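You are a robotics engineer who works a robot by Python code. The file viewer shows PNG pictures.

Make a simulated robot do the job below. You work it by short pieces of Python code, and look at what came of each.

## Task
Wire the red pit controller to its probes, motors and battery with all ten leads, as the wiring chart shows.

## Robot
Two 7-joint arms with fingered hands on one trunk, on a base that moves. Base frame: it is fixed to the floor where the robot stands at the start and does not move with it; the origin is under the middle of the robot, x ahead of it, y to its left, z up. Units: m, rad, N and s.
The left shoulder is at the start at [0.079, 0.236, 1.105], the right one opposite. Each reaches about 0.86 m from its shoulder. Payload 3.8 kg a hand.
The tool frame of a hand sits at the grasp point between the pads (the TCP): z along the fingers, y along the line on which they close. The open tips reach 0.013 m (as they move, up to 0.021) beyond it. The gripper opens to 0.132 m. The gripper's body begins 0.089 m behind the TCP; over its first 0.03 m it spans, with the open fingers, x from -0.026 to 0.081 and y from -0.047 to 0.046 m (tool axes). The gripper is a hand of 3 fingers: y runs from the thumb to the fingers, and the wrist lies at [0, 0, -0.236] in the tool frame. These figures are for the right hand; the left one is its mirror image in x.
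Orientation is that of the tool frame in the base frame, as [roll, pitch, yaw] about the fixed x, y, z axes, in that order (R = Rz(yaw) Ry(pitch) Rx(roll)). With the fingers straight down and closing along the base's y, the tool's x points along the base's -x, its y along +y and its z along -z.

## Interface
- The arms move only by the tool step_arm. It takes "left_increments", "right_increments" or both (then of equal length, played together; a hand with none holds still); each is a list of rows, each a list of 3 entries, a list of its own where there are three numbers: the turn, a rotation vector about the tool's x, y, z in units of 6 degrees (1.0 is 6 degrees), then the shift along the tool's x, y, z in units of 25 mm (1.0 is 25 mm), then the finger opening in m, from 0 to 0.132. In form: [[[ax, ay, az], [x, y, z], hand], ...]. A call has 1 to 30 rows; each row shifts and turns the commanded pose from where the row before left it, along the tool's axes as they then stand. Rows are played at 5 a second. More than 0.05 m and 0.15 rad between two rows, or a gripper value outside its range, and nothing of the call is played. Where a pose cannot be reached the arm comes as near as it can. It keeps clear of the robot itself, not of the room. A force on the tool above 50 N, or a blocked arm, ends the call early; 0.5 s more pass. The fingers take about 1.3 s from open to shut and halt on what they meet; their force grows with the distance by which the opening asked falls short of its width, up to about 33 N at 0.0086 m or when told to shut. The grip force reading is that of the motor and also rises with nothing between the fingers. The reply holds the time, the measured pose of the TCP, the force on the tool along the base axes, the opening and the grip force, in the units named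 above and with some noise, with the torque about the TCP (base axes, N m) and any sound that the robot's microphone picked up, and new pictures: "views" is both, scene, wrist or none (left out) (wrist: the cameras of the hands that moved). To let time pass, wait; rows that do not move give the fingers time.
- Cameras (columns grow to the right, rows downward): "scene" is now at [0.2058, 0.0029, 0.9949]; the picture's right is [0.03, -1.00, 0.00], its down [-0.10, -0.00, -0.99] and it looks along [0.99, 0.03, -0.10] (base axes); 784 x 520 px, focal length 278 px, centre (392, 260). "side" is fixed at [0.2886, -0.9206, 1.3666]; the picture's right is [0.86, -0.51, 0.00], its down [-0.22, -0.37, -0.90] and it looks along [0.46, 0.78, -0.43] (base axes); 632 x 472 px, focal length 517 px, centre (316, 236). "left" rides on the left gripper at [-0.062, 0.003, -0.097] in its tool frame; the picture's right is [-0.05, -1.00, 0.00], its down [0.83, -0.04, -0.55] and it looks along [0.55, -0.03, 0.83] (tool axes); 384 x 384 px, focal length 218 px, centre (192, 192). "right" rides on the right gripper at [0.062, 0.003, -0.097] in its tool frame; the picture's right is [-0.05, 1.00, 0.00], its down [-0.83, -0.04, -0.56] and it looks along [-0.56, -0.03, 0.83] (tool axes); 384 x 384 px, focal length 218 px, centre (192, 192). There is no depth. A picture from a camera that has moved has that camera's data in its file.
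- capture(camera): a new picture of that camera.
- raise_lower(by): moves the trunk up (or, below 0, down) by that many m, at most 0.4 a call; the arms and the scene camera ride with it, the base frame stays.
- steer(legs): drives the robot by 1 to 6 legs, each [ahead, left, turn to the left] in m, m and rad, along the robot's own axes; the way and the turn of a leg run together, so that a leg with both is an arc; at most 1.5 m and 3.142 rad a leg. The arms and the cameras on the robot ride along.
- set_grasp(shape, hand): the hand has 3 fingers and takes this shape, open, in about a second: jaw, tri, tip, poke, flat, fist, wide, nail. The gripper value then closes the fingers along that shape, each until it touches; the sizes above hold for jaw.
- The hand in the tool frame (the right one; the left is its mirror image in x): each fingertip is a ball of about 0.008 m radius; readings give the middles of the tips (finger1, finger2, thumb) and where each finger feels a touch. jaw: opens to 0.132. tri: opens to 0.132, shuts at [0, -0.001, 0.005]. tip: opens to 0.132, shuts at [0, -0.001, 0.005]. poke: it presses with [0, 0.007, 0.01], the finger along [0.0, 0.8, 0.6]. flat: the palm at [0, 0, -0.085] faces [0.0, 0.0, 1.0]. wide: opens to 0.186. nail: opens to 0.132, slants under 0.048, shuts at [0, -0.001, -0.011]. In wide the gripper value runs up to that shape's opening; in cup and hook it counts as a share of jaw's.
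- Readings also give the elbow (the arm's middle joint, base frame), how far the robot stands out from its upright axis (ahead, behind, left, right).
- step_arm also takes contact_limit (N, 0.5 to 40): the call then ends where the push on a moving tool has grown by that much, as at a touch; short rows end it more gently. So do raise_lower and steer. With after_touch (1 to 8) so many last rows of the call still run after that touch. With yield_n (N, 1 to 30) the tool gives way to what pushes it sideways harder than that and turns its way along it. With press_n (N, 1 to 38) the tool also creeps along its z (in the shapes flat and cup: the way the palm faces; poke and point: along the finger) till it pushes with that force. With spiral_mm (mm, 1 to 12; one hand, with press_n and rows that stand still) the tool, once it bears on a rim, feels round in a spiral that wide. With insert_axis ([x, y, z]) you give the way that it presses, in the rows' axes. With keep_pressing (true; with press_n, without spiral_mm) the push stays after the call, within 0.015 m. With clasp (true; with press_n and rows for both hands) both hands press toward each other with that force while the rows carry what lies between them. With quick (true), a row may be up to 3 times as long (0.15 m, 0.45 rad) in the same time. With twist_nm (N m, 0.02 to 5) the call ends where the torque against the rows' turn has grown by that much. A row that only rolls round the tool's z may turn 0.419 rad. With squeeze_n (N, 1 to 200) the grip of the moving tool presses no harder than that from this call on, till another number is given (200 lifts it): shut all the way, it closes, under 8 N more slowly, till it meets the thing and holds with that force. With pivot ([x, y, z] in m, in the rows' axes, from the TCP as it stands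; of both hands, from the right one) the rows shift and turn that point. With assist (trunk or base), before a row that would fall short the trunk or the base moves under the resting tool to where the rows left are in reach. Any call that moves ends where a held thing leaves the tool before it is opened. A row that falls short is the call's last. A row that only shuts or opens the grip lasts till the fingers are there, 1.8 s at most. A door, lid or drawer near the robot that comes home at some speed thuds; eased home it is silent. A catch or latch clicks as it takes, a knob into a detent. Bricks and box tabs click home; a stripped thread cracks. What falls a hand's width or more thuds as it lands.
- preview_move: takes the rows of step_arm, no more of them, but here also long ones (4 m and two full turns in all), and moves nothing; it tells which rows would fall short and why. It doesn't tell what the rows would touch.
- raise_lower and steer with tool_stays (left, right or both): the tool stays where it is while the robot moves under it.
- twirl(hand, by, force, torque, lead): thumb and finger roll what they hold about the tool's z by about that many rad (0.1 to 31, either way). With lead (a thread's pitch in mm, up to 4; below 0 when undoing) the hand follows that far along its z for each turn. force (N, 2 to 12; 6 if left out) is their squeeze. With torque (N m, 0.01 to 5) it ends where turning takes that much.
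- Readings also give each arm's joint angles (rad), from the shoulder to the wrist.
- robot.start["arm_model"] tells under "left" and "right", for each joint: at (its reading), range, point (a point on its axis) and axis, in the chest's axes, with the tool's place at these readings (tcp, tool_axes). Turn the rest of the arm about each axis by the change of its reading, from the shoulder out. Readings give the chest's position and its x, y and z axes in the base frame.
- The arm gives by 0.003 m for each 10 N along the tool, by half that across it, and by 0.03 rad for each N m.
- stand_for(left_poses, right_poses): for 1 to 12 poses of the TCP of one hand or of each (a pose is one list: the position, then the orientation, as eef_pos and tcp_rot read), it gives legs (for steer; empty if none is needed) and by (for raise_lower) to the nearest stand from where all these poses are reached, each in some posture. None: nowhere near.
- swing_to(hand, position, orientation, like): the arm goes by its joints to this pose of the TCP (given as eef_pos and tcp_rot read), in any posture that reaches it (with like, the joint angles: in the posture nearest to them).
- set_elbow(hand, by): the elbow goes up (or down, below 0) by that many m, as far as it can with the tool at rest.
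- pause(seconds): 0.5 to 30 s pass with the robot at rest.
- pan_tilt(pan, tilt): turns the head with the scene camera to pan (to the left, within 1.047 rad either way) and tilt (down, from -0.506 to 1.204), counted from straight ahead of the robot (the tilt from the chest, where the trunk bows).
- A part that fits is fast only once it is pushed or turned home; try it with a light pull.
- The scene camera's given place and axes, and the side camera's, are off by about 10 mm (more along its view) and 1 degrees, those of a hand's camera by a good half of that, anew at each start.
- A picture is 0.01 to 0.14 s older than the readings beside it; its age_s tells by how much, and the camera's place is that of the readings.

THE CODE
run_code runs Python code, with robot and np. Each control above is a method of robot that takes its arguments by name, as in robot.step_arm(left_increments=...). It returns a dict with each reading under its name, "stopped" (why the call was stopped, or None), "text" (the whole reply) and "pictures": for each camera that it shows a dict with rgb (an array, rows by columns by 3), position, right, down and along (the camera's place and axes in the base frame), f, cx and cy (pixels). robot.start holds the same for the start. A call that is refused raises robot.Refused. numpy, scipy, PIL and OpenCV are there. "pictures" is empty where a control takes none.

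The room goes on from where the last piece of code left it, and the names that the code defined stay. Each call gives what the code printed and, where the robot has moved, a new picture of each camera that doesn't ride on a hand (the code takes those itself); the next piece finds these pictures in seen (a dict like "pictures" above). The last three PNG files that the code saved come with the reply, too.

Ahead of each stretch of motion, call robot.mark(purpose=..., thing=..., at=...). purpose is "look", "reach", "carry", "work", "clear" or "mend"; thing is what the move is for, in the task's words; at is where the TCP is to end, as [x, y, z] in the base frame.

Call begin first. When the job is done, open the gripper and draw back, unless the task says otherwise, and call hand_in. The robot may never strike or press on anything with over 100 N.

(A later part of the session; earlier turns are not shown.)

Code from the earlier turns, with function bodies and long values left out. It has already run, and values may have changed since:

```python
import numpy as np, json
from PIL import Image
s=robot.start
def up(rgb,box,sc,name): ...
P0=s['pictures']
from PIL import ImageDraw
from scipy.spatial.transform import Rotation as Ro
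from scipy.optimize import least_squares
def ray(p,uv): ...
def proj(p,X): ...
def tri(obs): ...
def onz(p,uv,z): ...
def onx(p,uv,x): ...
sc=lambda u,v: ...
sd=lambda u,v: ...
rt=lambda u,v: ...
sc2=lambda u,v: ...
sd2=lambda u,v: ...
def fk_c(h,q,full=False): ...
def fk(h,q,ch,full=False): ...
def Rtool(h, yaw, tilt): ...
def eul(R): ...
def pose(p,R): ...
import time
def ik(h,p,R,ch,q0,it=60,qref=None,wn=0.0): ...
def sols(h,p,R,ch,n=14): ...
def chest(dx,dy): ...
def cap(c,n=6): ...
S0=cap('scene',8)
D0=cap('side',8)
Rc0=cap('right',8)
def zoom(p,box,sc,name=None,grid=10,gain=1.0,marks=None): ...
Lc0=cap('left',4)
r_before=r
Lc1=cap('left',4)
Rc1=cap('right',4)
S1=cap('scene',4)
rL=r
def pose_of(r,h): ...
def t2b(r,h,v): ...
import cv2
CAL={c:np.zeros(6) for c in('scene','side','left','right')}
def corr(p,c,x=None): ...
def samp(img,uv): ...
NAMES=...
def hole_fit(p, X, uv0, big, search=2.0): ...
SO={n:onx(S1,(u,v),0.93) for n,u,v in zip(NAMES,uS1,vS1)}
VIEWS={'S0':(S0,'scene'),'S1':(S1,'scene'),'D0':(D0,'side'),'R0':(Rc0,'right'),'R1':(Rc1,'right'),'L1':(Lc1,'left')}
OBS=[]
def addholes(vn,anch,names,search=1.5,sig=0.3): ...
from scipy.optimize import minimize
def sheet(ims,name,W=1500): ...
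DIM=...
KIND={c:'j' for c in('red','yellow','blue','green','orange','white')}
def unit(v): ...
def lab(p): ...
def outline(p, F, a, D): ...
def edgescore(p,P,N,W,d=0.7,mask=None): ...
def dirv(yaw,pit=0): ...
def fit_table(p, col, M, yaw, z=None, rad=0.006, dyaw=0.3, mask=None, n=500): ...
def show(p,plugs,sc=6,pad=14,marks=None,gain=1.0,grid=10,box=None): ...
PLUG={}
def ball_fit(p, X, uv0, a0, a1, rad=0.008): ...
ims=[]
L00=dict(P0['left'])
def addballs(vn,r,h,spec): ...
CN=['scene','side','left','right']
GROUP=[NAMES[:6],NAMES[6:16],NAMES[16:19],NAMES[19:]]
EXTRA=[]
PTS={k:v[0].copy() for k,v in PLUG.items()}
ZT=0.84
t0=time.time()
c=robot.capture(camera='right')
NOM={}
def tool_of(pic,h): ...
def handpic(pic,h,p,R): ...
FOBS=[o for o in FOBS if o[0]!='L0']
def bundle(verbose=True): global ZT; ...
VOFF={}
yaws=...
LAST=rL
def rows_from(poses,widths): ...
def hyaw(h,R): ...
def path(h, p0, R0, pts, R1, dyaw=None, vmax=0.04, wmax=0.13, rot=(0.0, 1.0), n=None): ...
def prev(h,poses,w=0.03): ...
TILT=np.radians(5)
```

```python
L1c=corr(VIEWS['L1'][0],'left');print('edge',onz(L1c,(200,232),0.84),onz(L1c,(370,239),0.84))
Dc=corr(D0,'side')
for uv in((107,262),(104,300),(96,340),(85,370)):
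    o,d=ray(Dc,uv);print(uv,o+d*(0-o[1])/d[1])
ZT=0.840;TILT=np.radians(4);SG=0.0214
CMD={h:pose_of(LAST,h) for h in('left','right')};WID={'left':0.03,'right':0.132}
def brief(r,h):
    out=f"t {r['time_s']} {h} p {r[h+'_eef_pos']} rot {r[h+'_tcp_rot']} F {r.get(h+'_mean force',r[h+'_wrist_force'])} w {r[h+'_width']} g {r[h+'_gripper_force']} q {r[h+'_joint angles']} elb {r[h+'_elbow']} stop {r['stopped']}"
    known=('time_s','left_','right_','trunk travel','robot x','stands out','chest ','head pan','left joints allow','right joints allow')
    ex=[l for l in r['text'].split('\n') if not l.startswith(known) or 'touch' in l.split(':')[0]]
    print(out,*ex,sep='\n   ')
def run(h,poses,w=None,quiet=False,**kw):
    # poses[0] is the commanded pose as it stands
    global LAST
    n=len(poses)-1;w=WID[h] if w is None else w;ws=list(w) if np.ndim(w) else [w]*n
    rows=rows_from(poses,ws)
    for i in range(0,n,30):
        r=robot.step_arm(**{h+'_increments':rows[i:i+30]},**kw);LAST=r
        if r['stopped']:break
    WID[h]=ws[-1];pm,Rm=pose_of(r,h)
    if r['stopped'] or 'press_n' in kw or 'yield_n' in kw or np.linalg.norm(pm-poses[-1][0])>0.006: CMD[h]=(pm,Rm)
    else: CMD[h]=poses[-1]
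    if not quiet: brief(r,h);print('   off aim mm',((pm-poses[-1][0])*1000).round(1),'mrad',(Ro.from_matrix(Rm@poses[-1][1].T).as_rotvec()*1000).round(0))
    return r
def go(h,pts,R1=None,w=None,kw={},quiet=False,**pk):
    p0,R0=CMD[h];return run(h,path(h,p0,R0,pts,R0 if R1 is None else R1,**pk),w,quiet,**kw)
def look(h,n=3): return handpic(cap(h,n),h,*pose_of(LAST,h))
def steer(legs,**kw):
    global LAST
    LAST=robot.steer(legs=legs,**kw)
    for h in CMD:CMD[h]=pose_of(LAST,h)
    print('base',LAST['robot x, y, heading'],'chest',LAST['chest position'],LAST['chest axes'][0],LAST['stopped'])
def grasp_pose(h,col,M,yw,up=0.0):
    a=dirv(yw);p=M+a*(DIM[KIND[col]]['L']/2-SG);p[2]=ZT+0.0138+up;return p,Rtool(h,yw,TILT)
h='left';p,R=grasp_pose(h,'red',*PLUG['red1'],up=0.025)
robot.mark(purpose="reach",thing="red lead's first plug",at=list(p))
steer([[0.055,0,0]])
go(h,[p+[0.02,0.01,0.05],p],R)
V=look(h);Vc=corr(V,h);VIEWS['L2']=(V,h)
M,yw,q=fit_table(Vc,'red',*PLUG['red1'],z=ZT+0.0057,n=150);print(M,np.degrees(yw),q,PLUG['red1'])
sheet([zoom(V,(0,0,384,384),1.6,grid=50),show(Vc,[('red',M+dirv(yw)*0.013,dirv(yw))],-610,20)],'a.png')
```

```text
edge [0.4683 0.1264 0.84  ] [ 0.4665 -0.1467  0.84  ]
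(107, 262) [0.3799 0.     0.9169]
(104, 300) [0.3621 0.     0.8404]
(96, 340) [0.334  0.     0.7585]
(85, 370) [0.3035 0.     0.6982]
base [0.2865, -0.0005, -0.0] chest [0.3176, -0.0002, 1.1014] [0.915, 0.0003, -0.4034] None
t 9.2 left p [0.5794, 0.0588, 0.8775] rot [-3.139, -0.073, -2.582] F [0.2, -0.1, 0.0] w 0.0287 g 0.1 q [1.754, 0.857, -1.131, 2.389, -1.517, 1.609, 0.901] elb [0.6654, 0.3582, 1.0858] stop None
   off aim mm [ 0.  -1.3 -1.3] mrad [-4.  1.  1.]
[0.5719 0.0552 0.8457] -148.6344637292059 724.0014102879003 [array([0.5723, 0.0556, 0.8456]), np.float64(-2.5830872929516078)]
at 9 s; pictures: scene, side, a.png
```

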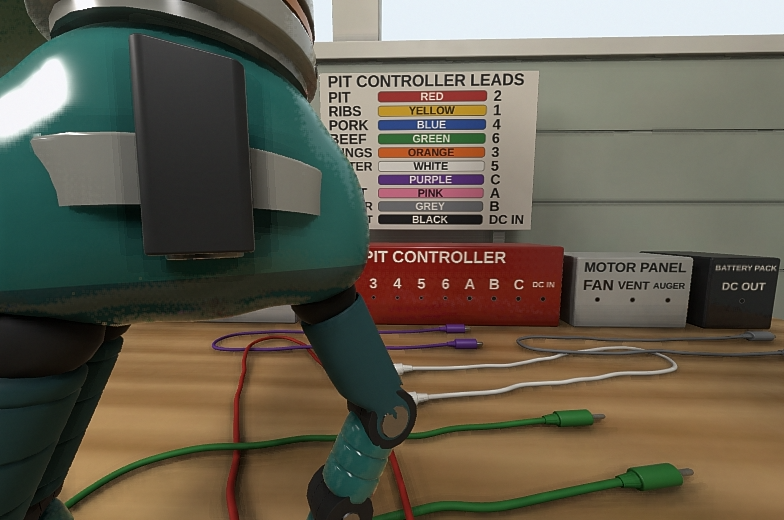

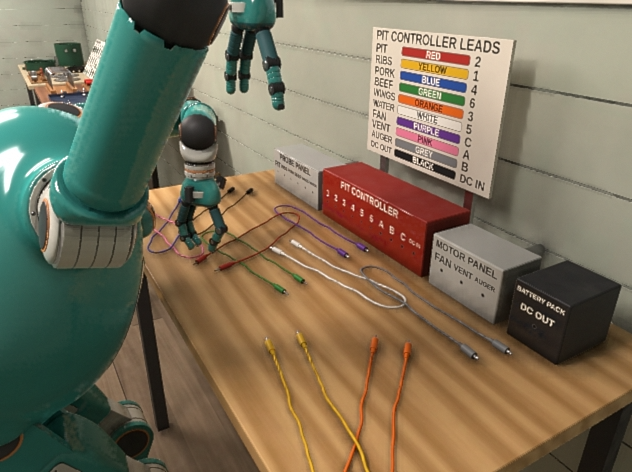

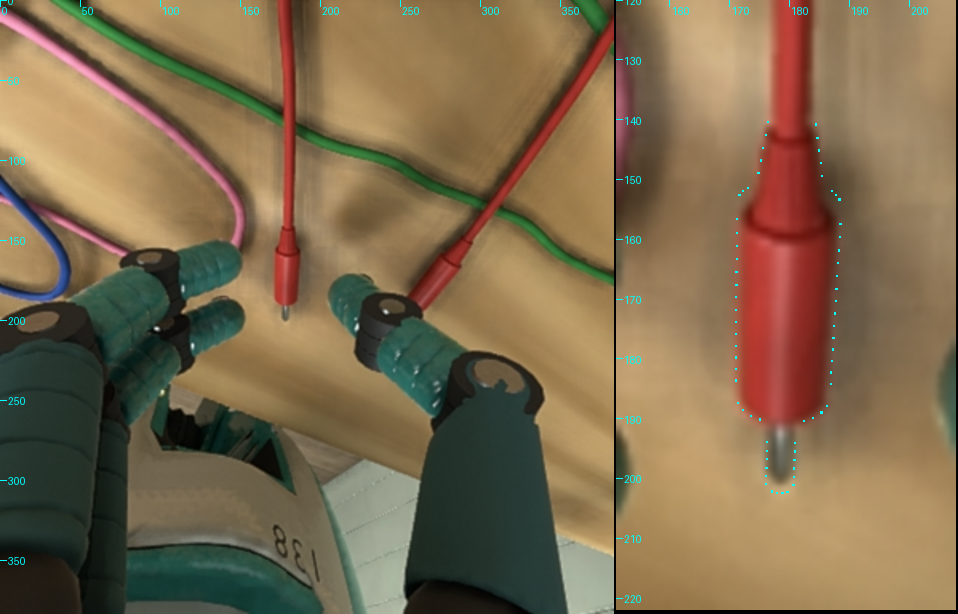

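```python
S2=cap('scene',4);VIEWS['S2']=(S2,'scene');S2c=corr(S2,'scene')
def fit_dims(kind,items):
    D=dict(DIM[kind]);ks=['rb','L','lp','rp','ls','r1','r2'];st=[]
    for p,k in items:
        M,yw,q=fit_table(p,k[:-1],*PLUG[k],z=ZT+D['rb'],rad=0.004,dyaw=0.1,n=60);st.append(np.r_[M[:2],yw])
    def sc1(p,x,D):
        a=dirv(x[2]);return edgescore(p,*outline(p,np.array([x[0],x[1],ZT+D['rb']])+a*D['L']/2,a,D),0.7)
    for it in range(4):
        for k in ks:
            stp={'rb':1e-4,'L':2e-4,'lp':2e-4,'rp':1e-4,'ls':0,'r1':1e-4,'r2':1e-4}[k]
            if stp:
                vals=D[k]+stp*np.arange(-6,7);D[k]=float(vals[np.argmax([sum(sc1(p,x,{**D,k:v}) for (p,_),x in zip(items,st)) for v in vals])])
        for i,(p,_) in enumerate(items):
            st[i]=minimize(lambda x:-sc1(p,x,D),st[i],method='Nelder-Mead',options=dict(initial_simplex=np.vstack([st[i],st[i]+np.diag([3e-4,3e-4,0.02])]),xatol=2e-5,fatol=0.2)).x
    DIM[kind]=D;print({k:round(v*1000,2) for k,v in D.items()})
    return [show(p,[(k[:-1],np.array([x[0],x[1],ZT+D['rb']])+dirv(x[2])*D['L']/2,dirv(x[2]))],-360,6,grid=0,gain=1.3) for (p,k),x in zip(items,st)]
ims=fit_dims('j',[(Vc,'red1'),(S2c,'green1'),(S2c,'green2'),(L1c,'white1'),(L1c,'red2')])
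S0c=corr(S0,'scene',CAL['scene']+VOFF['S0'])
ims+=fit_dims('b',[(S0c,'pink1'),(S0c,'pink2'),(S2c,'purple1')])
sheet(ims,'a.png')
```

```text
{'rb': 5.4, 'L': 24.6, 'lp': 13.8, 'rp': 1.55, 'ls': 10.0, 'r1': 4.09, 'r2': 2.6}
{'rb': 6.3, 'L': 25.4, 'lp': 8.1, 'rp': 2.25, 'ls': 10.0, 'r1': 4.25, 'r2': 2.5}
at 9 s; pictures: a.png
```

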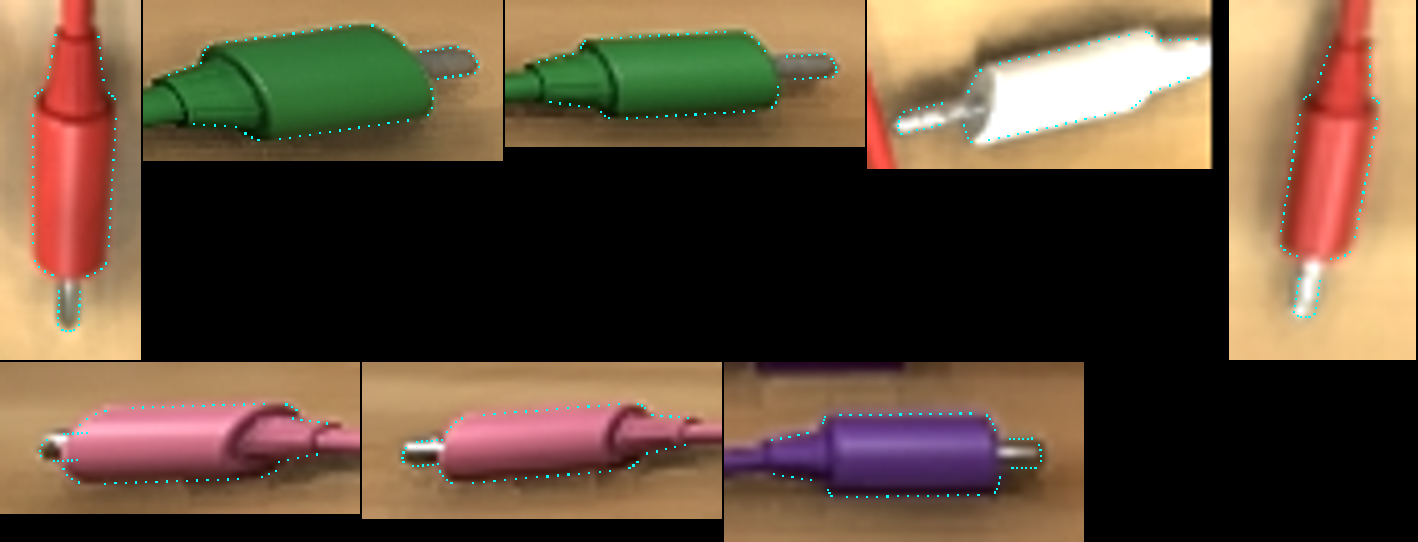

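```python
SG=0.0208
M,yw,q=fit_table(Vc,'red',M,yw,z=ZT+0.0055,rad=0.001,dyaw=0.05,n=30);OBS.append(('L2','red1',proj(Vc,M),0.4))
def rel(h,p,R):
    # aim that takes the measured pose to p,R
    pm,Rm=pose_of(LAST,h);pc,Rc=CMD[h];return pc+(p-pm),R@Rm.T@Rc
def line(h,d,step,**kw):
    p0,R0=CMD[h];n=max(1,int(np.ceil(np.linalg.norm(d)/step-1e-6)))
    return run(h,[(p0+np.array(d)*i/n,R0) for i in range(n+1)],**kw)
def hold(h,w=None,n=1,**kw): return run(h,[CMD[h]]*(n+1),w,**kw)
p,R=rel(h,*grasp_pose(h,'red',M,yw,up=0.004))
go(h,[p],R,vmax=0.012)
r=line(h,[0,0,-0.008],0.0007,contact_limit=2.0)
print(r['left_fingertips'])
V1=look(h)
sheet([zoom(V1,(110,110,260,240),5)],'a.png')
```

```text
t 10.3 left p [0.5791, 0.0601, 0.8582] rot [3.135, -0.07, -2.591] F [0.7, 0.2, 1.2] w 0.0287 g 0.0 q [1.717, 0.845, -1.171, 2.388, -1.576, 1.6, 0.888] elb [0.6668, 0.3583, 1.073] stop None
   off aim mm [ 0.9 -0.3 -0.9] mrad [2. 5. 1.]
t 12.7 left p [0.5787, 0.0599, 0.8552] rot [3.134, -0.068, -2.592] F [0.4, 0.1, 1.3] w 0.0288 g 0.0 q [1.712, 0.843, -1.176, 2.388, -1.587, 1.6, 0.887] elb [0.6651, 0.3593, 1.0693] stop stopped in row 9 (left hand): the force on the tool changed by as much as was asked; the commanded pose now lies on the row's line, as far along as the tool got
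   stopped in row 9 (left hand): the force on the tool changed by as much as was asked; the commanded pose now lies on the row's line, as far along as the tool got
   off aim mm [ 0.5 -0.5  4.1] mrad [ 4.  4. -0.]
[[-0.0124, 0.0228, 0.0051], [0.0115, 0.023, 0.0048], [-0.0003, -0.0239, 0.0035]]
at 13 s; pictures: scene, side, a.png
```

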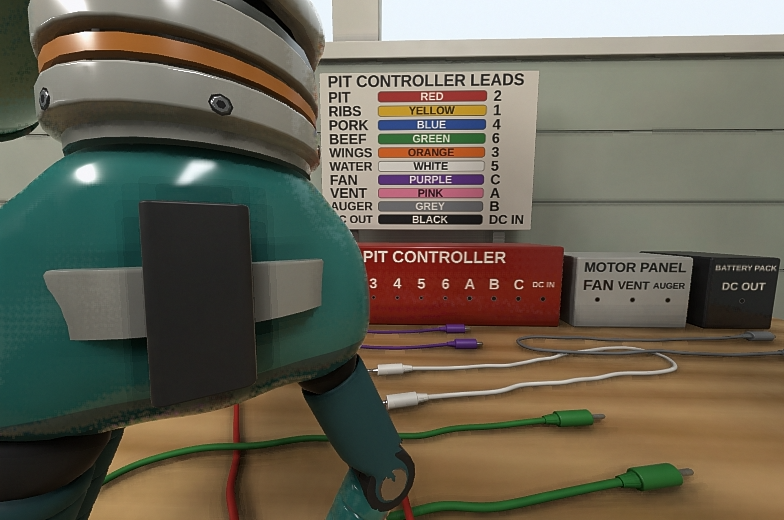

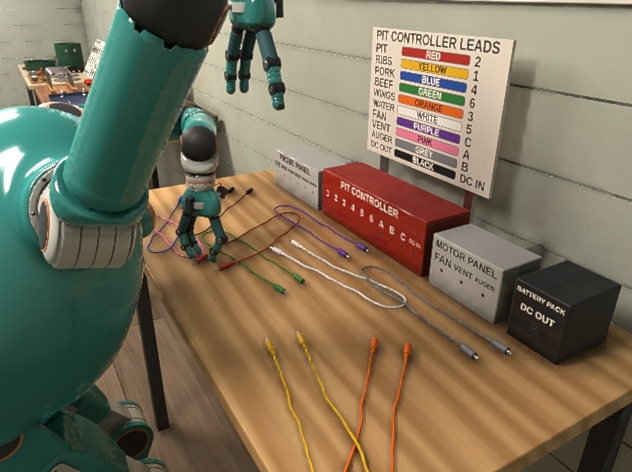

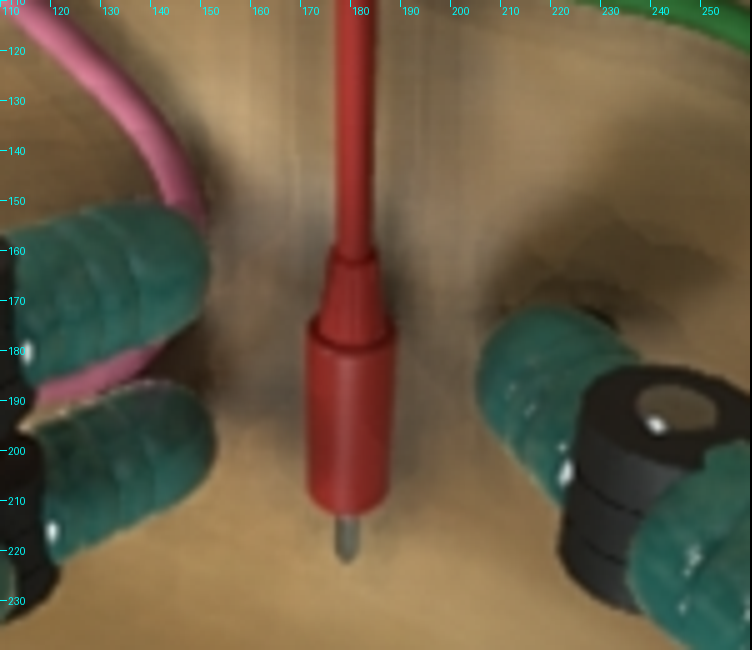

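```python
def topview(p,c,half,z,res=0.00025,yaw=0.0):
    # the plane z seen from above; picture up = direction yaw
    n=int(2*half/res);g=(np.arange(n)+0.5)*res-half;f=dirv(yaw);l=dirv(yaw+np.pi/2)
    X=np.array([c[0],c[1],z])-g[:,None,None]*f-g[None,:,None]*l;uv=proj(p,X)
    im=cv2.remap(np.asarray(p['rgb'],'float32'),(uv[...,0]-0.5).astype('float32'),(uv[...,1]-0.5).astype('float32'),cv2.INTER_CUBIC)
    im[((X-p['position'])@p['along'])<0.01]=0
    I=Image.fromarray(np.clip(im,0,255).astype('uint8'))
    I.info['map']=lambda P:(n/2-((np.array(P)[:2]-c[:2])@l[:2])/res,n/2-((np.array(P)[:2]-c[:2])@f[:2])/res);return I
V1c=corr(V1,h);ims=[]
for p_ in(Vc,V1c):
    I=topview(p_,M,0.06,ZT+0.002,yaw=yw);d=ImageDraw.Draw(I)
    for t,rr in zip(LAST['left_fingertips'],(8,8,9)):
        x,y=I.info['map'](t2b(LAST,h,t));d.ellipse([x-rr*4,y-rr*4,x+rr*4,y+rr*4],outline=(0,255,0))
    ims.append(I)
sheet(ims,'a.png');print(LAST['text'])
M1,yw1,q=fit_table(V1c,'red',M,yw,rad=0.002,dyaw=0.05,n=40);print(M1,np.degrees(yw1),M,np.degrees(yw));print([t2b(LAST,h,t) for t in LAST['left_fingertips']])
```

```text
time_s: 12.7
left_eef_pos: [0.5787, 0.0599, 0.8552]
left_tcp_rot: [3.134, -0.068, -2.592]
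left_wrist_force: [0.4, 0.1, 1.3]
left_torque: [0.05, -0.02, 0.01]
left_width: 0.0288
left_gripper_force: 0.0
left_shape: tip
left_fingertips: [[-0.0124, 0.0228, 0.0051], [0.0115, 0.023, 0.0048], [-0.0003, -0.0239, 0.0035]]
left_joint angles: [1.712, 0.843, -1.176, 2.388, -1.587, 1.6, 0.887]
left_elbow: [0.6651, 0.3593, 1.0693]
right_eef_pos: [0.6113, -0.1782, 1.2261]
right_tcp_rot: [3.139, 0.0, 3.141]
right_wrist_force: [0.6, 0.2, -0.9]
right_torque: [0.01, 0.04, -0.02]
right_width: 0.1319
right_gripper_force: 0.0
right_shape: jaw
right_fingertips: [[0.0123, 0.0738, 0.0053], [-0.013, 0.0731, 0.0051], [-0.0006, -0.075, 0.0039]]
right_joint angles: [0.157, 2.562, 1.049, 1.648, -0.546, 1.847, 2.527]
right_elbow: [0.4389, -0.3983, 1.3569]
left joints allow a turn about the tool's z of: [3.84, -2.094]
trunk travel left (down, up): [-0.398, 0.083]
robot x, y, heading: [0.2867, -0.0005, -0.0]
stands out: [0.442, 0.28, 0.42, 0.475]
chest position: [0.3186, 0.0006, 1.0981]
chest axes: [[0.913, 0.0003, -0.4079], [-0.0003, 1.0, 0.0], [0.4079, 0.0001, 0.913]]
head pan, tilt: [0.026, 0.101]
stopped in row 9 (left hand): the force on the tool changed by as much as was asked; the commanded pose now lies on the row's line, as far along as the tool got
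[0.5708 0.0547 0.8455] -148.77468877283212 [0.571  0.0547 0.8455] -148.43905503200074
[array([0.577 , 0.0857, 0.8494]), array([0.5566, 0.0734, 0.8514]), array([0.5912, 0.0396, 0.8515])]
at 13 s; pictures: a.png
```

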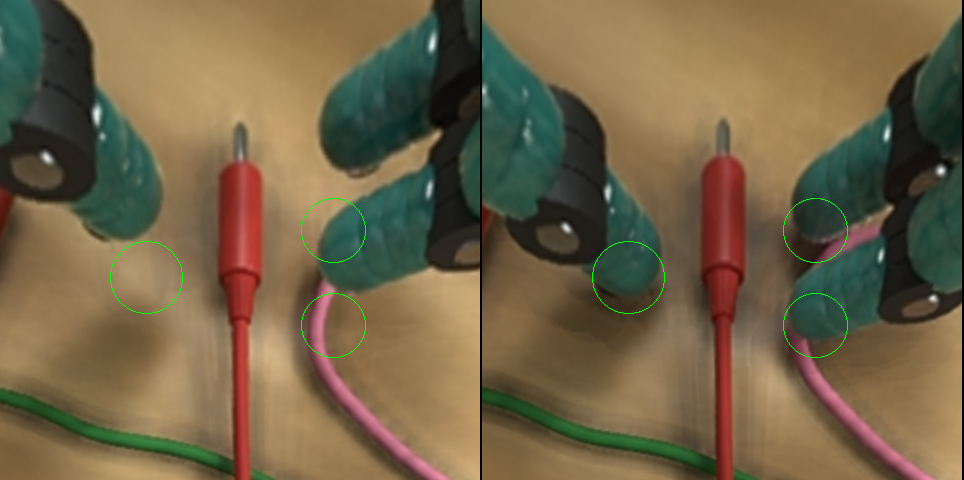

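```python
robot.mark(purpose="mend",thing="red lead's first plug (pink cord under a fingertip)",at=list(CMD[h][0]))
p0,R0=CMD[h];side=-R0[:,1]*0.0015
run(h,[(p0,R0),(p0+[0,0,0.004],R0),(p0+[0,0,0.004]+side,R0)],[0.03,0.018])
line(h,[0,0,-0.008],0.0007,contact_limit=2.0)
print(LAST['left_fingertips'])
V1=look(h);V1c=corr(V1,h)
def tv(p_,c,yw,half=0.05,z=None,res=0.00025,tips=None):
    I=topview(p_,c,half,ZT+0.002 if z is None else z,res,yaw=yw);d=ImageDraw.Draw(I)
    for t,rr in zip(tips if tips is not None else [],(8,8,9)):
        x,y=I.info['map'](t);rr=rr/1000/res;d.ellipse([x-rr,y-rr,x+rr,y+rr],outline=(0,255,0))
    return I
sheet([zoom(V1,(110,110,260,240),3.7),tv(V1c,M,yw,0.06,tips=[t2b(LAST,h,t) for t in LAST['left_fingertips']])],'a.png')
```

```text
t 13.6 left p [0.5797, 0.0604, 0.8593] rot [3.138, -0.07, -2.592] F [-0.7, 0.3, -0.5] w 0.0195 g 0.0 q [1.717, 0.845, -1.169, 2.388, -1.576, 1.602, 0.887] elb [0.6632, 0.3568, 1.0713] stop None
   off aim mm [0.2 1.8 0.1] mrad [-4. -0.  0.]
t 15.3 left p [0.5792, 0.0599, 0.8565] rot [3.134, -0.068, -2.593] F [-0.8, 0.3, 1.8] w 0.0187 g 0.1 q [1.712, 0.841, -1.175, 2.384, -1.587, 1.602, 0.885] elb [0.6637, 0.3569, 1.071] stop stopped in row 6 (left hand): the force on the tool changed by as much as was asked; the commanded pose now lies on the row's line, as far along as the tool got
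   stopped in row 6 (left hand): the force on the tool changed by as much as was asked; the commanded pose now lies on the row's line, as far along as the tool got
   off aim mm [-0.3  1.3  5.3] mrad [ 0. -0. -1.]
[[-0.0124, 0.0171, 0.0053], [0.0121, 0.0169, 0.0051], [-0.0001, -0.0185, 0.0038]]
at 15 s; pictures: scene, side, a.png
```

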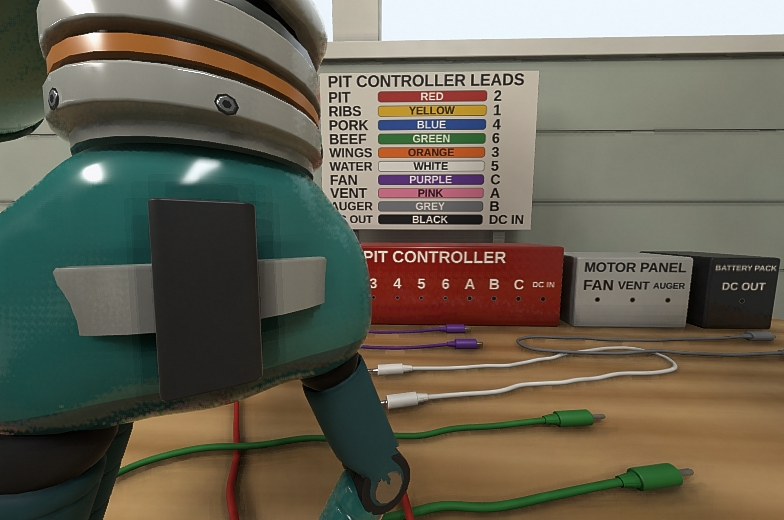

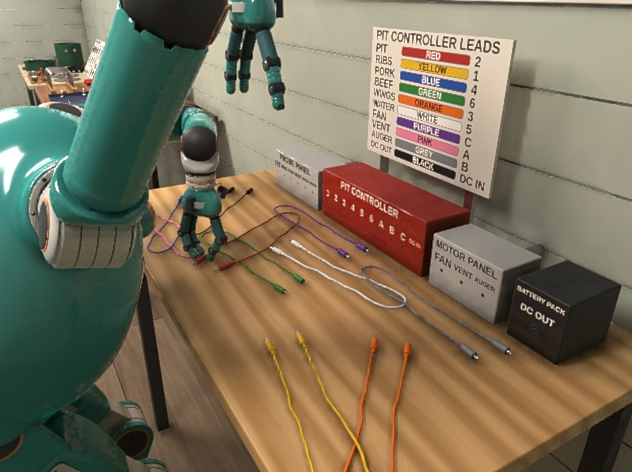

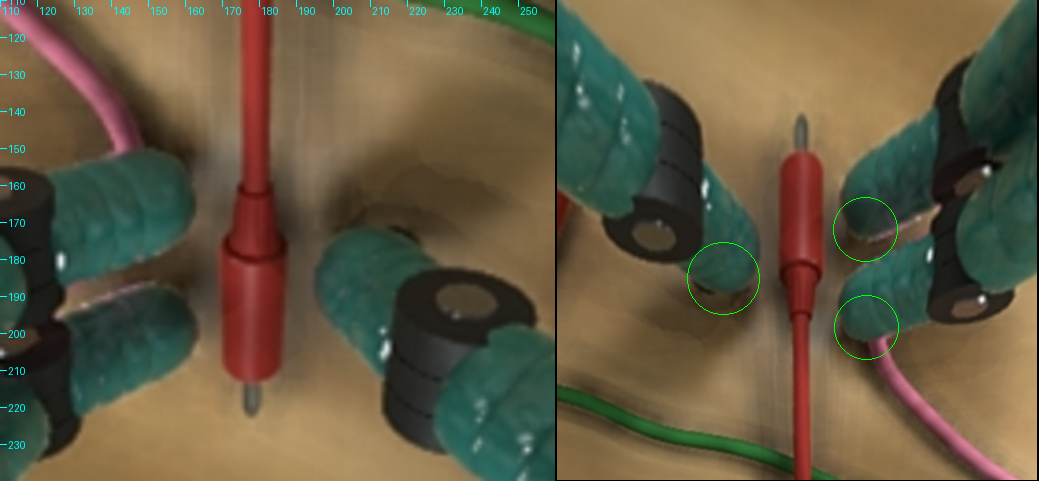

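```python
p0,R0=CMD[h];side=-R0[:,1]*0.0055
run(h,[(p0,R0),(p0+[0,0,0.001]+side*0.4,R0),(p0+[0,0,0.0005]+side,R0)],quiet=True)
line(h,[0,0,-0.007],0.0007,contact_limit=2.0)
V1=look(h);V1c=corr(V1,h)
sheet([zoom(V1,(110,110,260,240),3.7),tv(V1c,M,yw,0.06,tips=[t2b(LAST,h,t) for t in LAST['left_fingertips']])],'a.png')
```

```text
t 17.5 left p [0.5815, 0.0544, 0.8554] rot [3.136, -0.069, -2.591] F [-0.2, -0.3, -0.2] w 0.0189 g 0.0 q [1.716, 0.822, -1.178, 2.368, -1.59, 1.604, 0.887] elb [0.6681, 0.353, 1.0687] stop stopped in row 4 (left hand): the force on the tool changed by as much as was asked; the commanded pose now lies on the row's line, as far along as the tool got
   left_touch: [[-0.016, 0.0165, 0.0148], -, -]
   stopped in row 4 (left hand): the force on the tool changed by as much as was asked; the commanded pose now lies on the row's line, as far along as the tool got
   off aim mm [-0.6 -0.8  5.4] mrad [-2. -0.  2.]
at 17 s; pictures: scene, side, a.png
```

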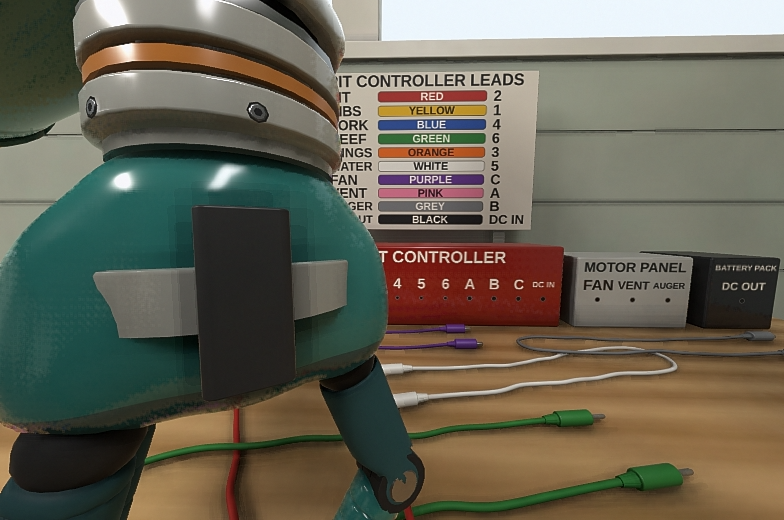

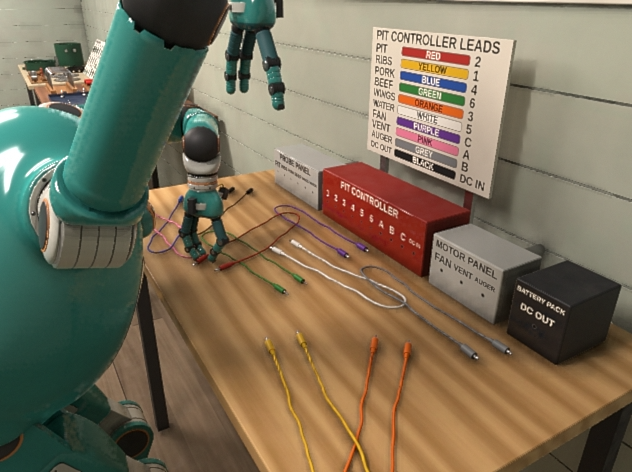

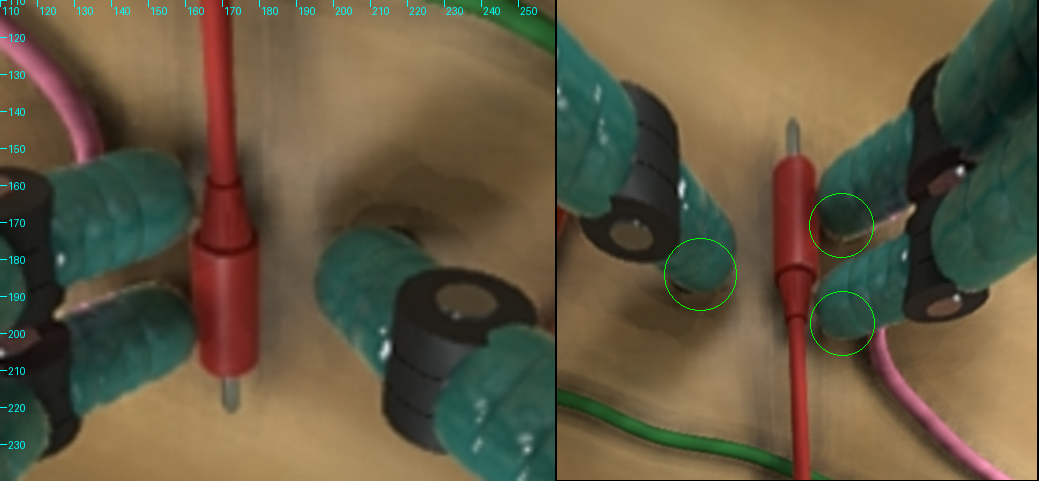

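```python
robot.mark(purpose="reach",thing="red lead's first plug",at=list(CMD[h][0]))
p0,R0=CMD[h];d=R0[:,1]*0.0015+dirv(yw)*0.0015;d[2]=0
run(h,[(p0,R0),(p0+d,R0),(p0+d,R0)],[0.018,0.0],squeeze_n=10)
print(LAST['left_fingertips'])
V1=look(h);V1c=corr(V1,h)
sheet([zoom(V1,(130,120,230,240),5)],'a.png')
```

```text
t 18.6 left p [0.5793, 0.0568, 0.8558] rot [3.136, -0.069, -2.591] F [-0.2, 0.3, 1.2] w 0.0061 g 5.5 q [1.714, 0.824, -1.176, 2.375, -1.59, 1.604, 0.894] elb [0.6633, 0.3529, 1.069] stop None
   left_touch: [[-0.0109, 0.0027, 0.0083], [0.0107, 0.004, 0.0082], [0.0002, -0.0048, 0.0064]]
   off aim mm [-0.1  1.9  0.4] mrad [0. 0. 0.]
[[-0.0122, 0.0091, 0.0045], [0.012, 0.0104, 0.0055], [0.0, -0.0118, 0.0045]]
at 19 s; pictures: scene, side, a.png
```

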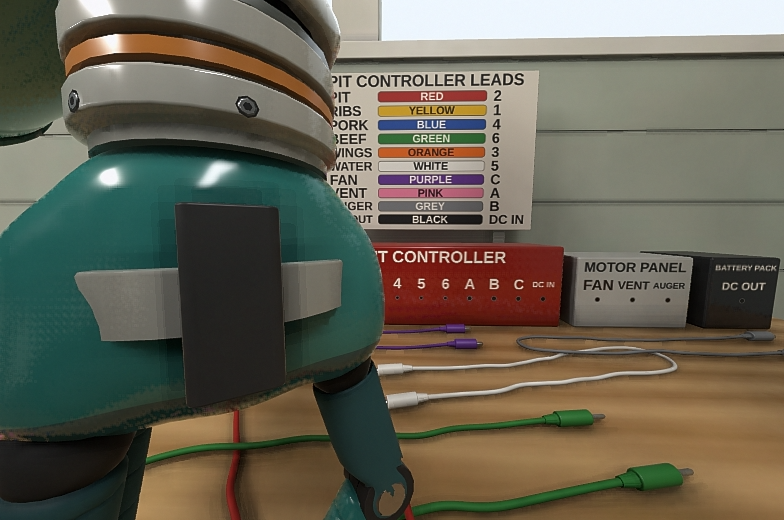

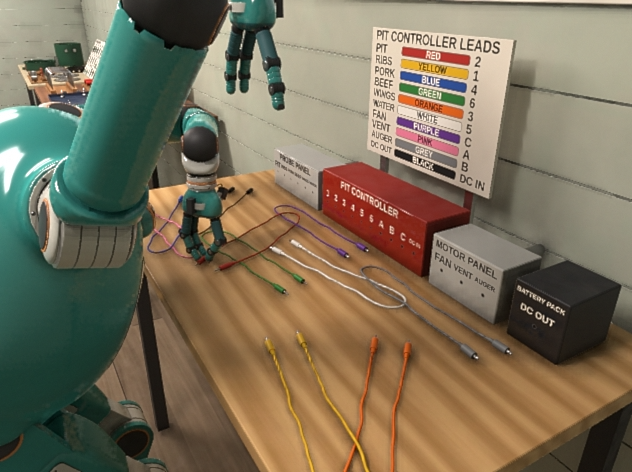

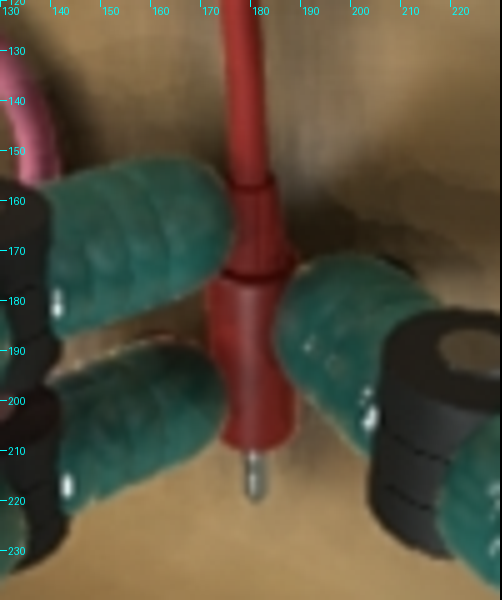

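```python
robot.mark(purpose="carry",thing="red lead's first plug",at=[0.90,0.41,0.892])
hold(h,0.0,2,squeeze_n=20);print(LAST['left_fingertips'])
V2=look(h)
go(h,[CMD[h][0]+[0,0,0.02]],vmax=0.008);print(LAST['left_fingertips'])
V3=look(h)
sheet([zoom(v,(140,130,220,240),5) for v in(V1,V2,V3)],'a.png')
```

```text
t 19.1 left p [0.5792, 0.0567, 0.8558] rot [3.136, -0.069, -2.591] F [-0.08, 0.42, 0.39] w 0.006 g 4.6 q [1.714, 0.824, -1.176, 2.375, -1.59, 1.604, 0.894] elb [0.6633, 0.3529, 1.069] stop None
   left_touch: [[-0.0115, 0.0027, 0.0077], [0.0112, 0.0042, 0.008], [0.0003, -0.0058, 0.0068]]
   off aim mm [-0.2  1.8  0.4] mrad [0. 0. 0.]
[[-0.0122, 0.0091, 0.0045], [0.012, 0.0093, 0.0048], [0.0, -0.0118, 0.0045]]
t 20.3 left p [0.5792, 0.0564, 0.8649] rot [3.136, -0.069, -2.591] F [0.1, -0.2, -1.0] w 0.0 g 18.8 q [1.733, 0.829, -1.154, 2.375, -1.555, 1.614, 0.895] elb [0.6626, 0.3529, 1.075] stop stopped in row 4 (left hand): the held thing left the tool; the commanded pose is now the measured one
   stopped in row 4 (left hand): the held thing left the tool; the commanded pose is now the measured one
   off aim mm [ -0.2   1.5 -10.5] mrad [0. 0. 0.]
[[-0.0121, 0.005, 0.0044], [0.0118, 0.0047, 0.005], [-0.0005, -0.0072, 0.0045]]
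at 20 s; pictures: scene, side, a.png
```

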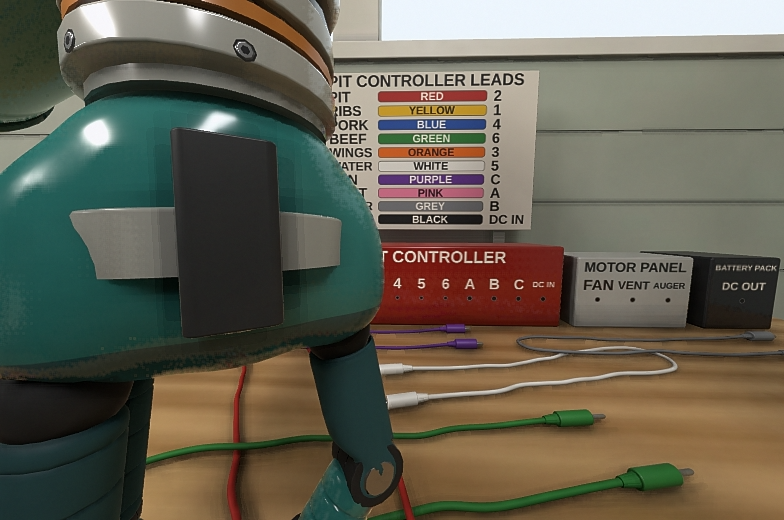

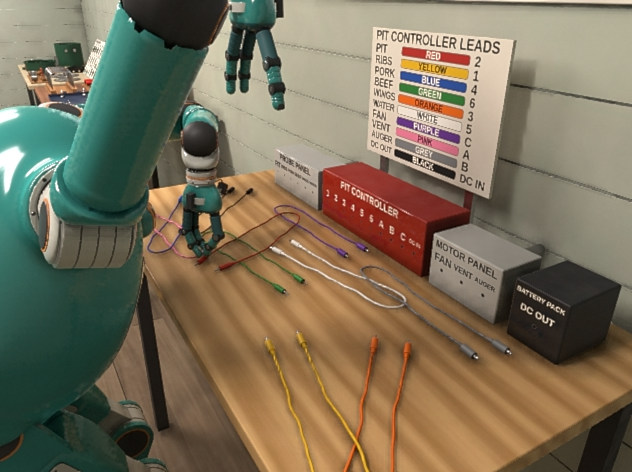

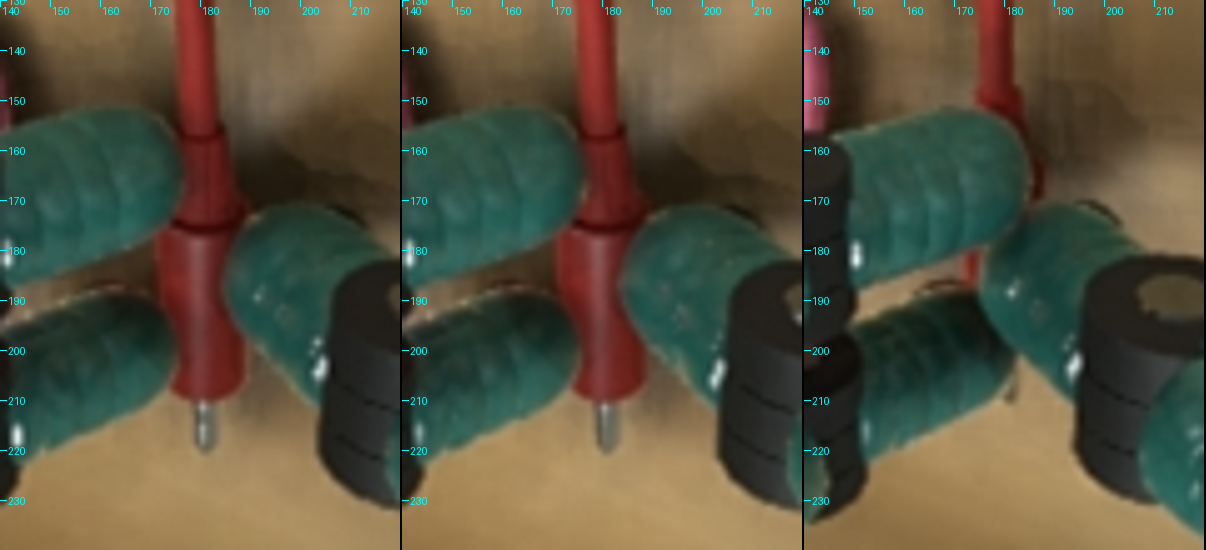

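```python
robot.mark(purpose="mend",thing="red lead's first plug (slid out of the pinch)",at=[0.579,0.056,0.885])
p0,R0=CMD[h];go(h,[p0+[0,0,0.022]],Rtool(h,yw,0.0),quiet=True)
r=robot.set_grasp(shape='nail',hand=h)
hold(h,0.021,1);print(LAST['left_fingertips'])
V=look(h);Vc=corr(V,h)
sheet([zoom(V,(0,60,384,330),2.6,grid=20)],'a.png')
```

```text
t 25.1 left p [0.5802, 0.054, 0.889] rot [3.141, 0.0, -2.592] F [0.0, -0.04, -0.01] w 0.0208 g 0.0 q [1.808, 0.799, -1.138, 2.396, -1.525, 1.669, 0.969] elb [0.6708, 0.3359, 1.096] stop None
   off aim mm [ 1.  -2.4  2.1] mrad [ 1.  0. -1.]
[[-0.0119, 0.0178, -0.0115], [0.0119, 0.0177, -0.0112], [0.0001, -0.0199, -0.012]]
at 25 s; pictures: scene, side, a.png
```

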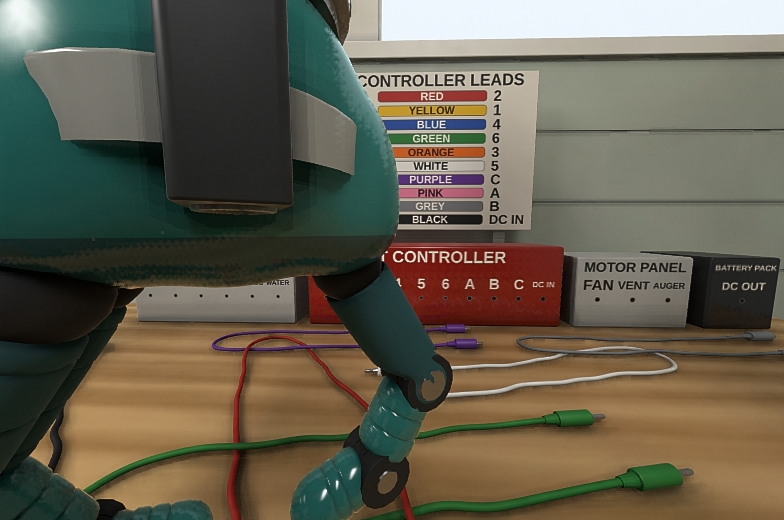

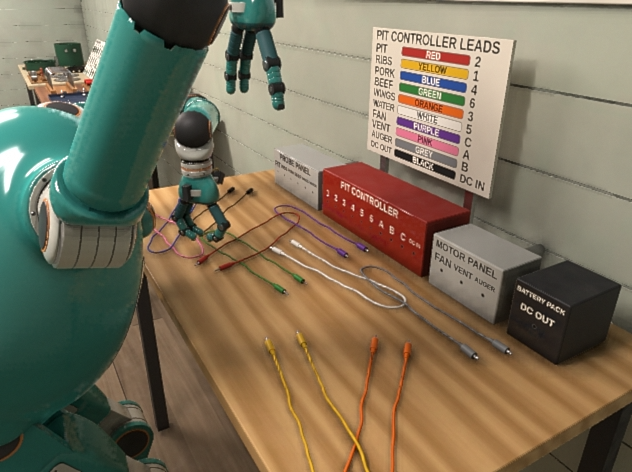

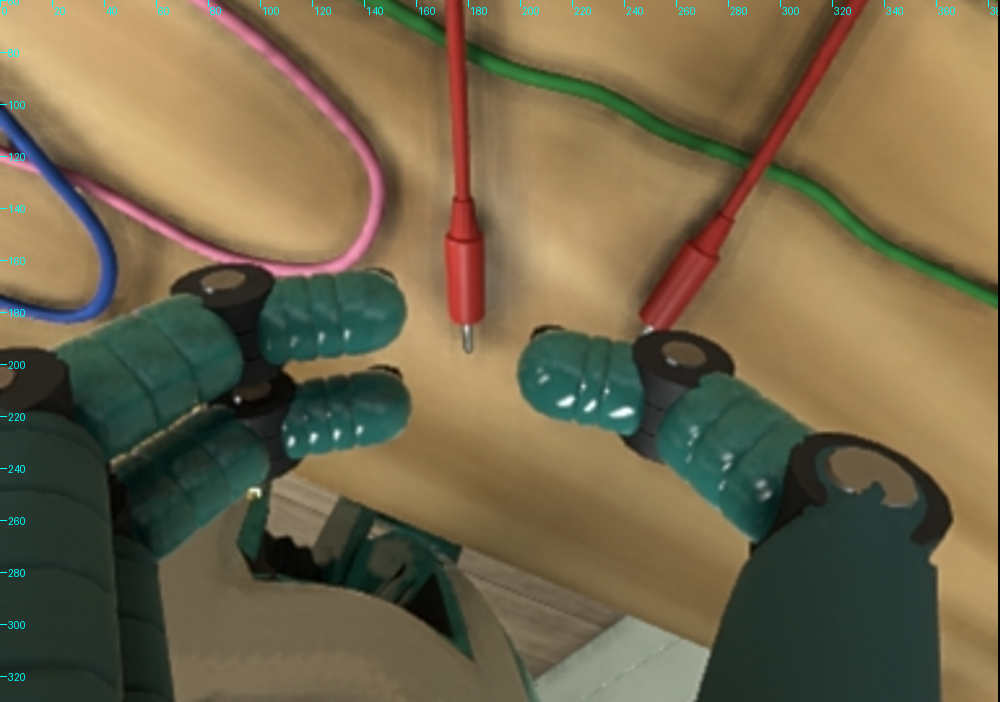

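```python
def intool(pic,p,R):
    q=dict(pic);q['position']=R.T@(pic['position']-p)
    for k in('right','down','along'):q[k]=R.T@pic[k]
    return q
S3=cap('scene',2);S3t=intool(corr(S3,'scene'),*pose_of(LAST,h));S0t=intool(corr(S0,'scene'),*pose_of(s,h));Vt=intool(Vc,*pose_of(LAST,h))
print('scene cam in tool',S3t['position'],'left cam',Vt['position'])
print('lens',tri([(S3t,(230,208)),(S0t,(125.5,37))]))
print('box low corners',tri([(S3t,(293,207)),(S0t,(120,24))]),tri([(S3t,(168,199)),(S0t,(98,24))]))
for n,uv,x in(('rear distal',(86,167),-0.021),('rear middle',(-1,204),-0.023),('thumb distal',(263,196),-0.009),('thumb middle',(336,243),-0.011),('front distal',(96,211),0.003)):print(n,onx(Vt,uv,x))
for n,uv,x in(('thumb distal front cap',(391,486),0.009),('thumb middle front cap',(431,386),0.011)):print(n,onx(S3t,uv,x))
D1=cap('side',3)
sheet([zoom(D1,(150,80,260,260),4,grid=0),zoom(D1,(200,0,310,120),4,grid=0),zoom(P0['side'],(0,0,140,230),3,grid=0)],'a.png')
```

```text
scene cam in tool [ 0.0814  0.0002 -0.1001] left cam [-0.0663 -0.0034 -0.1009]
lens (array([ 0.0336,  0.0005, -0.1029]), [array([-1.3,  1.9]), array([ 0.2, -0.6])])
box low corners (array([ 0.0433, -0.0065, -0.1025]), [array([-1.7,  3.1]), array([ 0.2, -1. ])]) (array([ 0.0417,  0.0063, -0.1034]), [array([ 0., -0.]), array([-0.,  0.])])
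rear distal [-0.021   0.0391 -0.0175]
rear middle [-0.023   0.0532 -0.0473]
thumb distal [-0.009  -0.0403 -0.0164]
thumb middle [-0.011  -0.0575 -0.0471]
front distal [ 0.003   0.0395 -0.0176]
thumb distal front cap [ 0.009 -0.041 -0.016]
thumb middle front cap [ 0.011  -0.0552 -0.0478]
at 25 s; pictures: a.png
```

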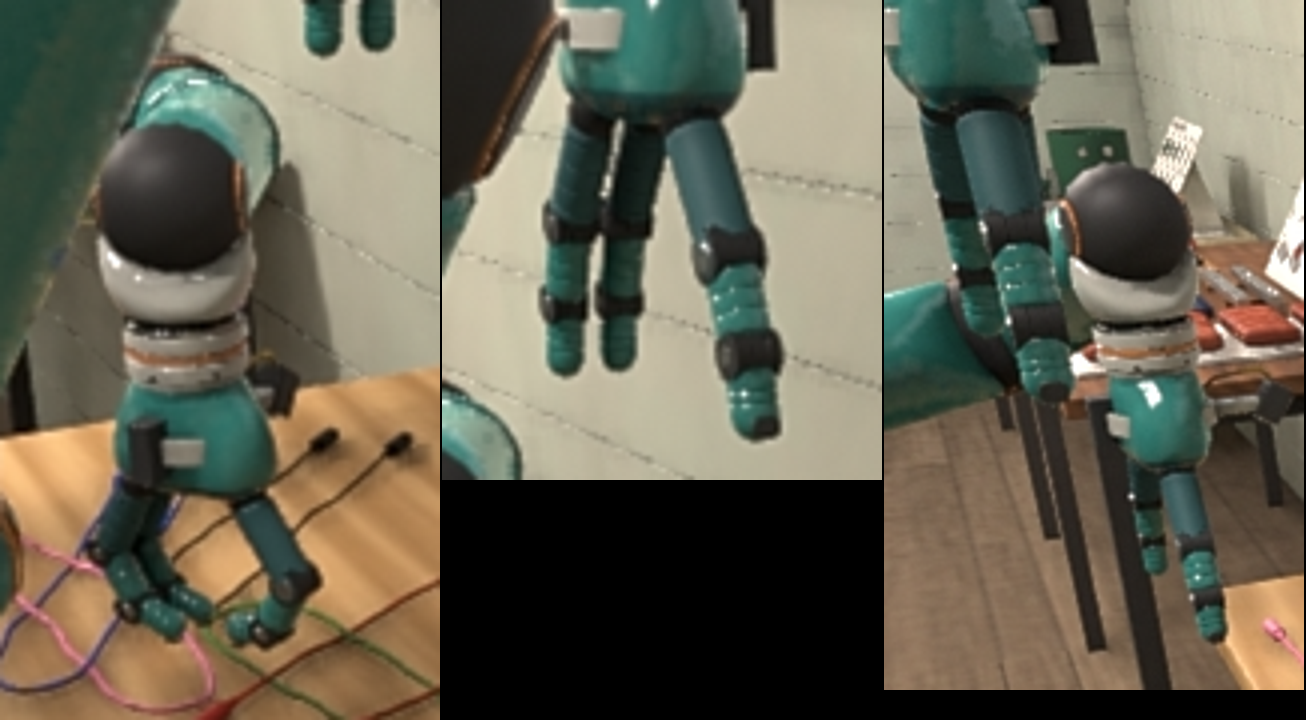

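```python
M,yw,q=fit_table(Vc,'red',M,yw,z=ZT+0.0055,rad=0.005,dyaw=0.1,n=100);print(M,np.degrees(yw),q)
TILT=np.radians(3);SG=0.0200
def grasp_pose(h,col,M,yw,up=0.0,lat=0.0):
    a=dirv(yw);R=Rtool(h,yw,TILT);p=M+a*(DIM[KIND[col]]['L']/2-SG)+R[:,1]*lat;p[2]=ZT-0.001+up;return p,R
robot.mark(purpose="reach",thing="red lead's first plug",at=list(grasp_pose(h,'red',M,yw)[0]))
p,R=rel(h,*grasp_pose(h,'red',M,yw,up=0.004,lat=-0.001))
go(h,[p],R,w=0.018,vmax=0.014)
hold(h,0.018,3,press_n=3)
V1=look(h);V1c=corr(V1,h)
sheet([zoom(V1,(120,130,240,250),4),tv(V1c,M,yw,0.06,z=ZT+0.0055,tips=[t2b(LAST,h,t) for t in LAST['left_fingertips']])],'a.png')
```

```text
[0.5721 0.051  0.8455] -145.57669210832017 900.4817391139001
t 26.8 left p [0.5777, 0.0548, 0.8423] rot [3.14, -0.051, -2.541] F [1.1, 0.2, -0.9] w 0.0173 g 0.1 q [1.689, 0.812, -1.201, 2.388, -1.651, 1.606, 0.96] elb [0.6664, 0.3493, 1.0568] stop None
   off aim mm [-0.3 -2.1  1.4] mrad [ 3.  0. -2.]
t 27.8 left p [0.5783, 0.0558, 0.8394] rot [3.14, -0.051, -2.541] F [0.02, -0.1, 0.37] w 0.0174 g 0.1 q [1.684, 0.808, -1.208, 2.386, -1.662, 1.604, 0.96] elb [0.6673, 0.3479, 1.0573] stop None
   off aim mm [ 0.3 -1.1 -1.5] mrad [ 3.  0. -2.]
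at 28 s; pictures: scene, side, a.png
```

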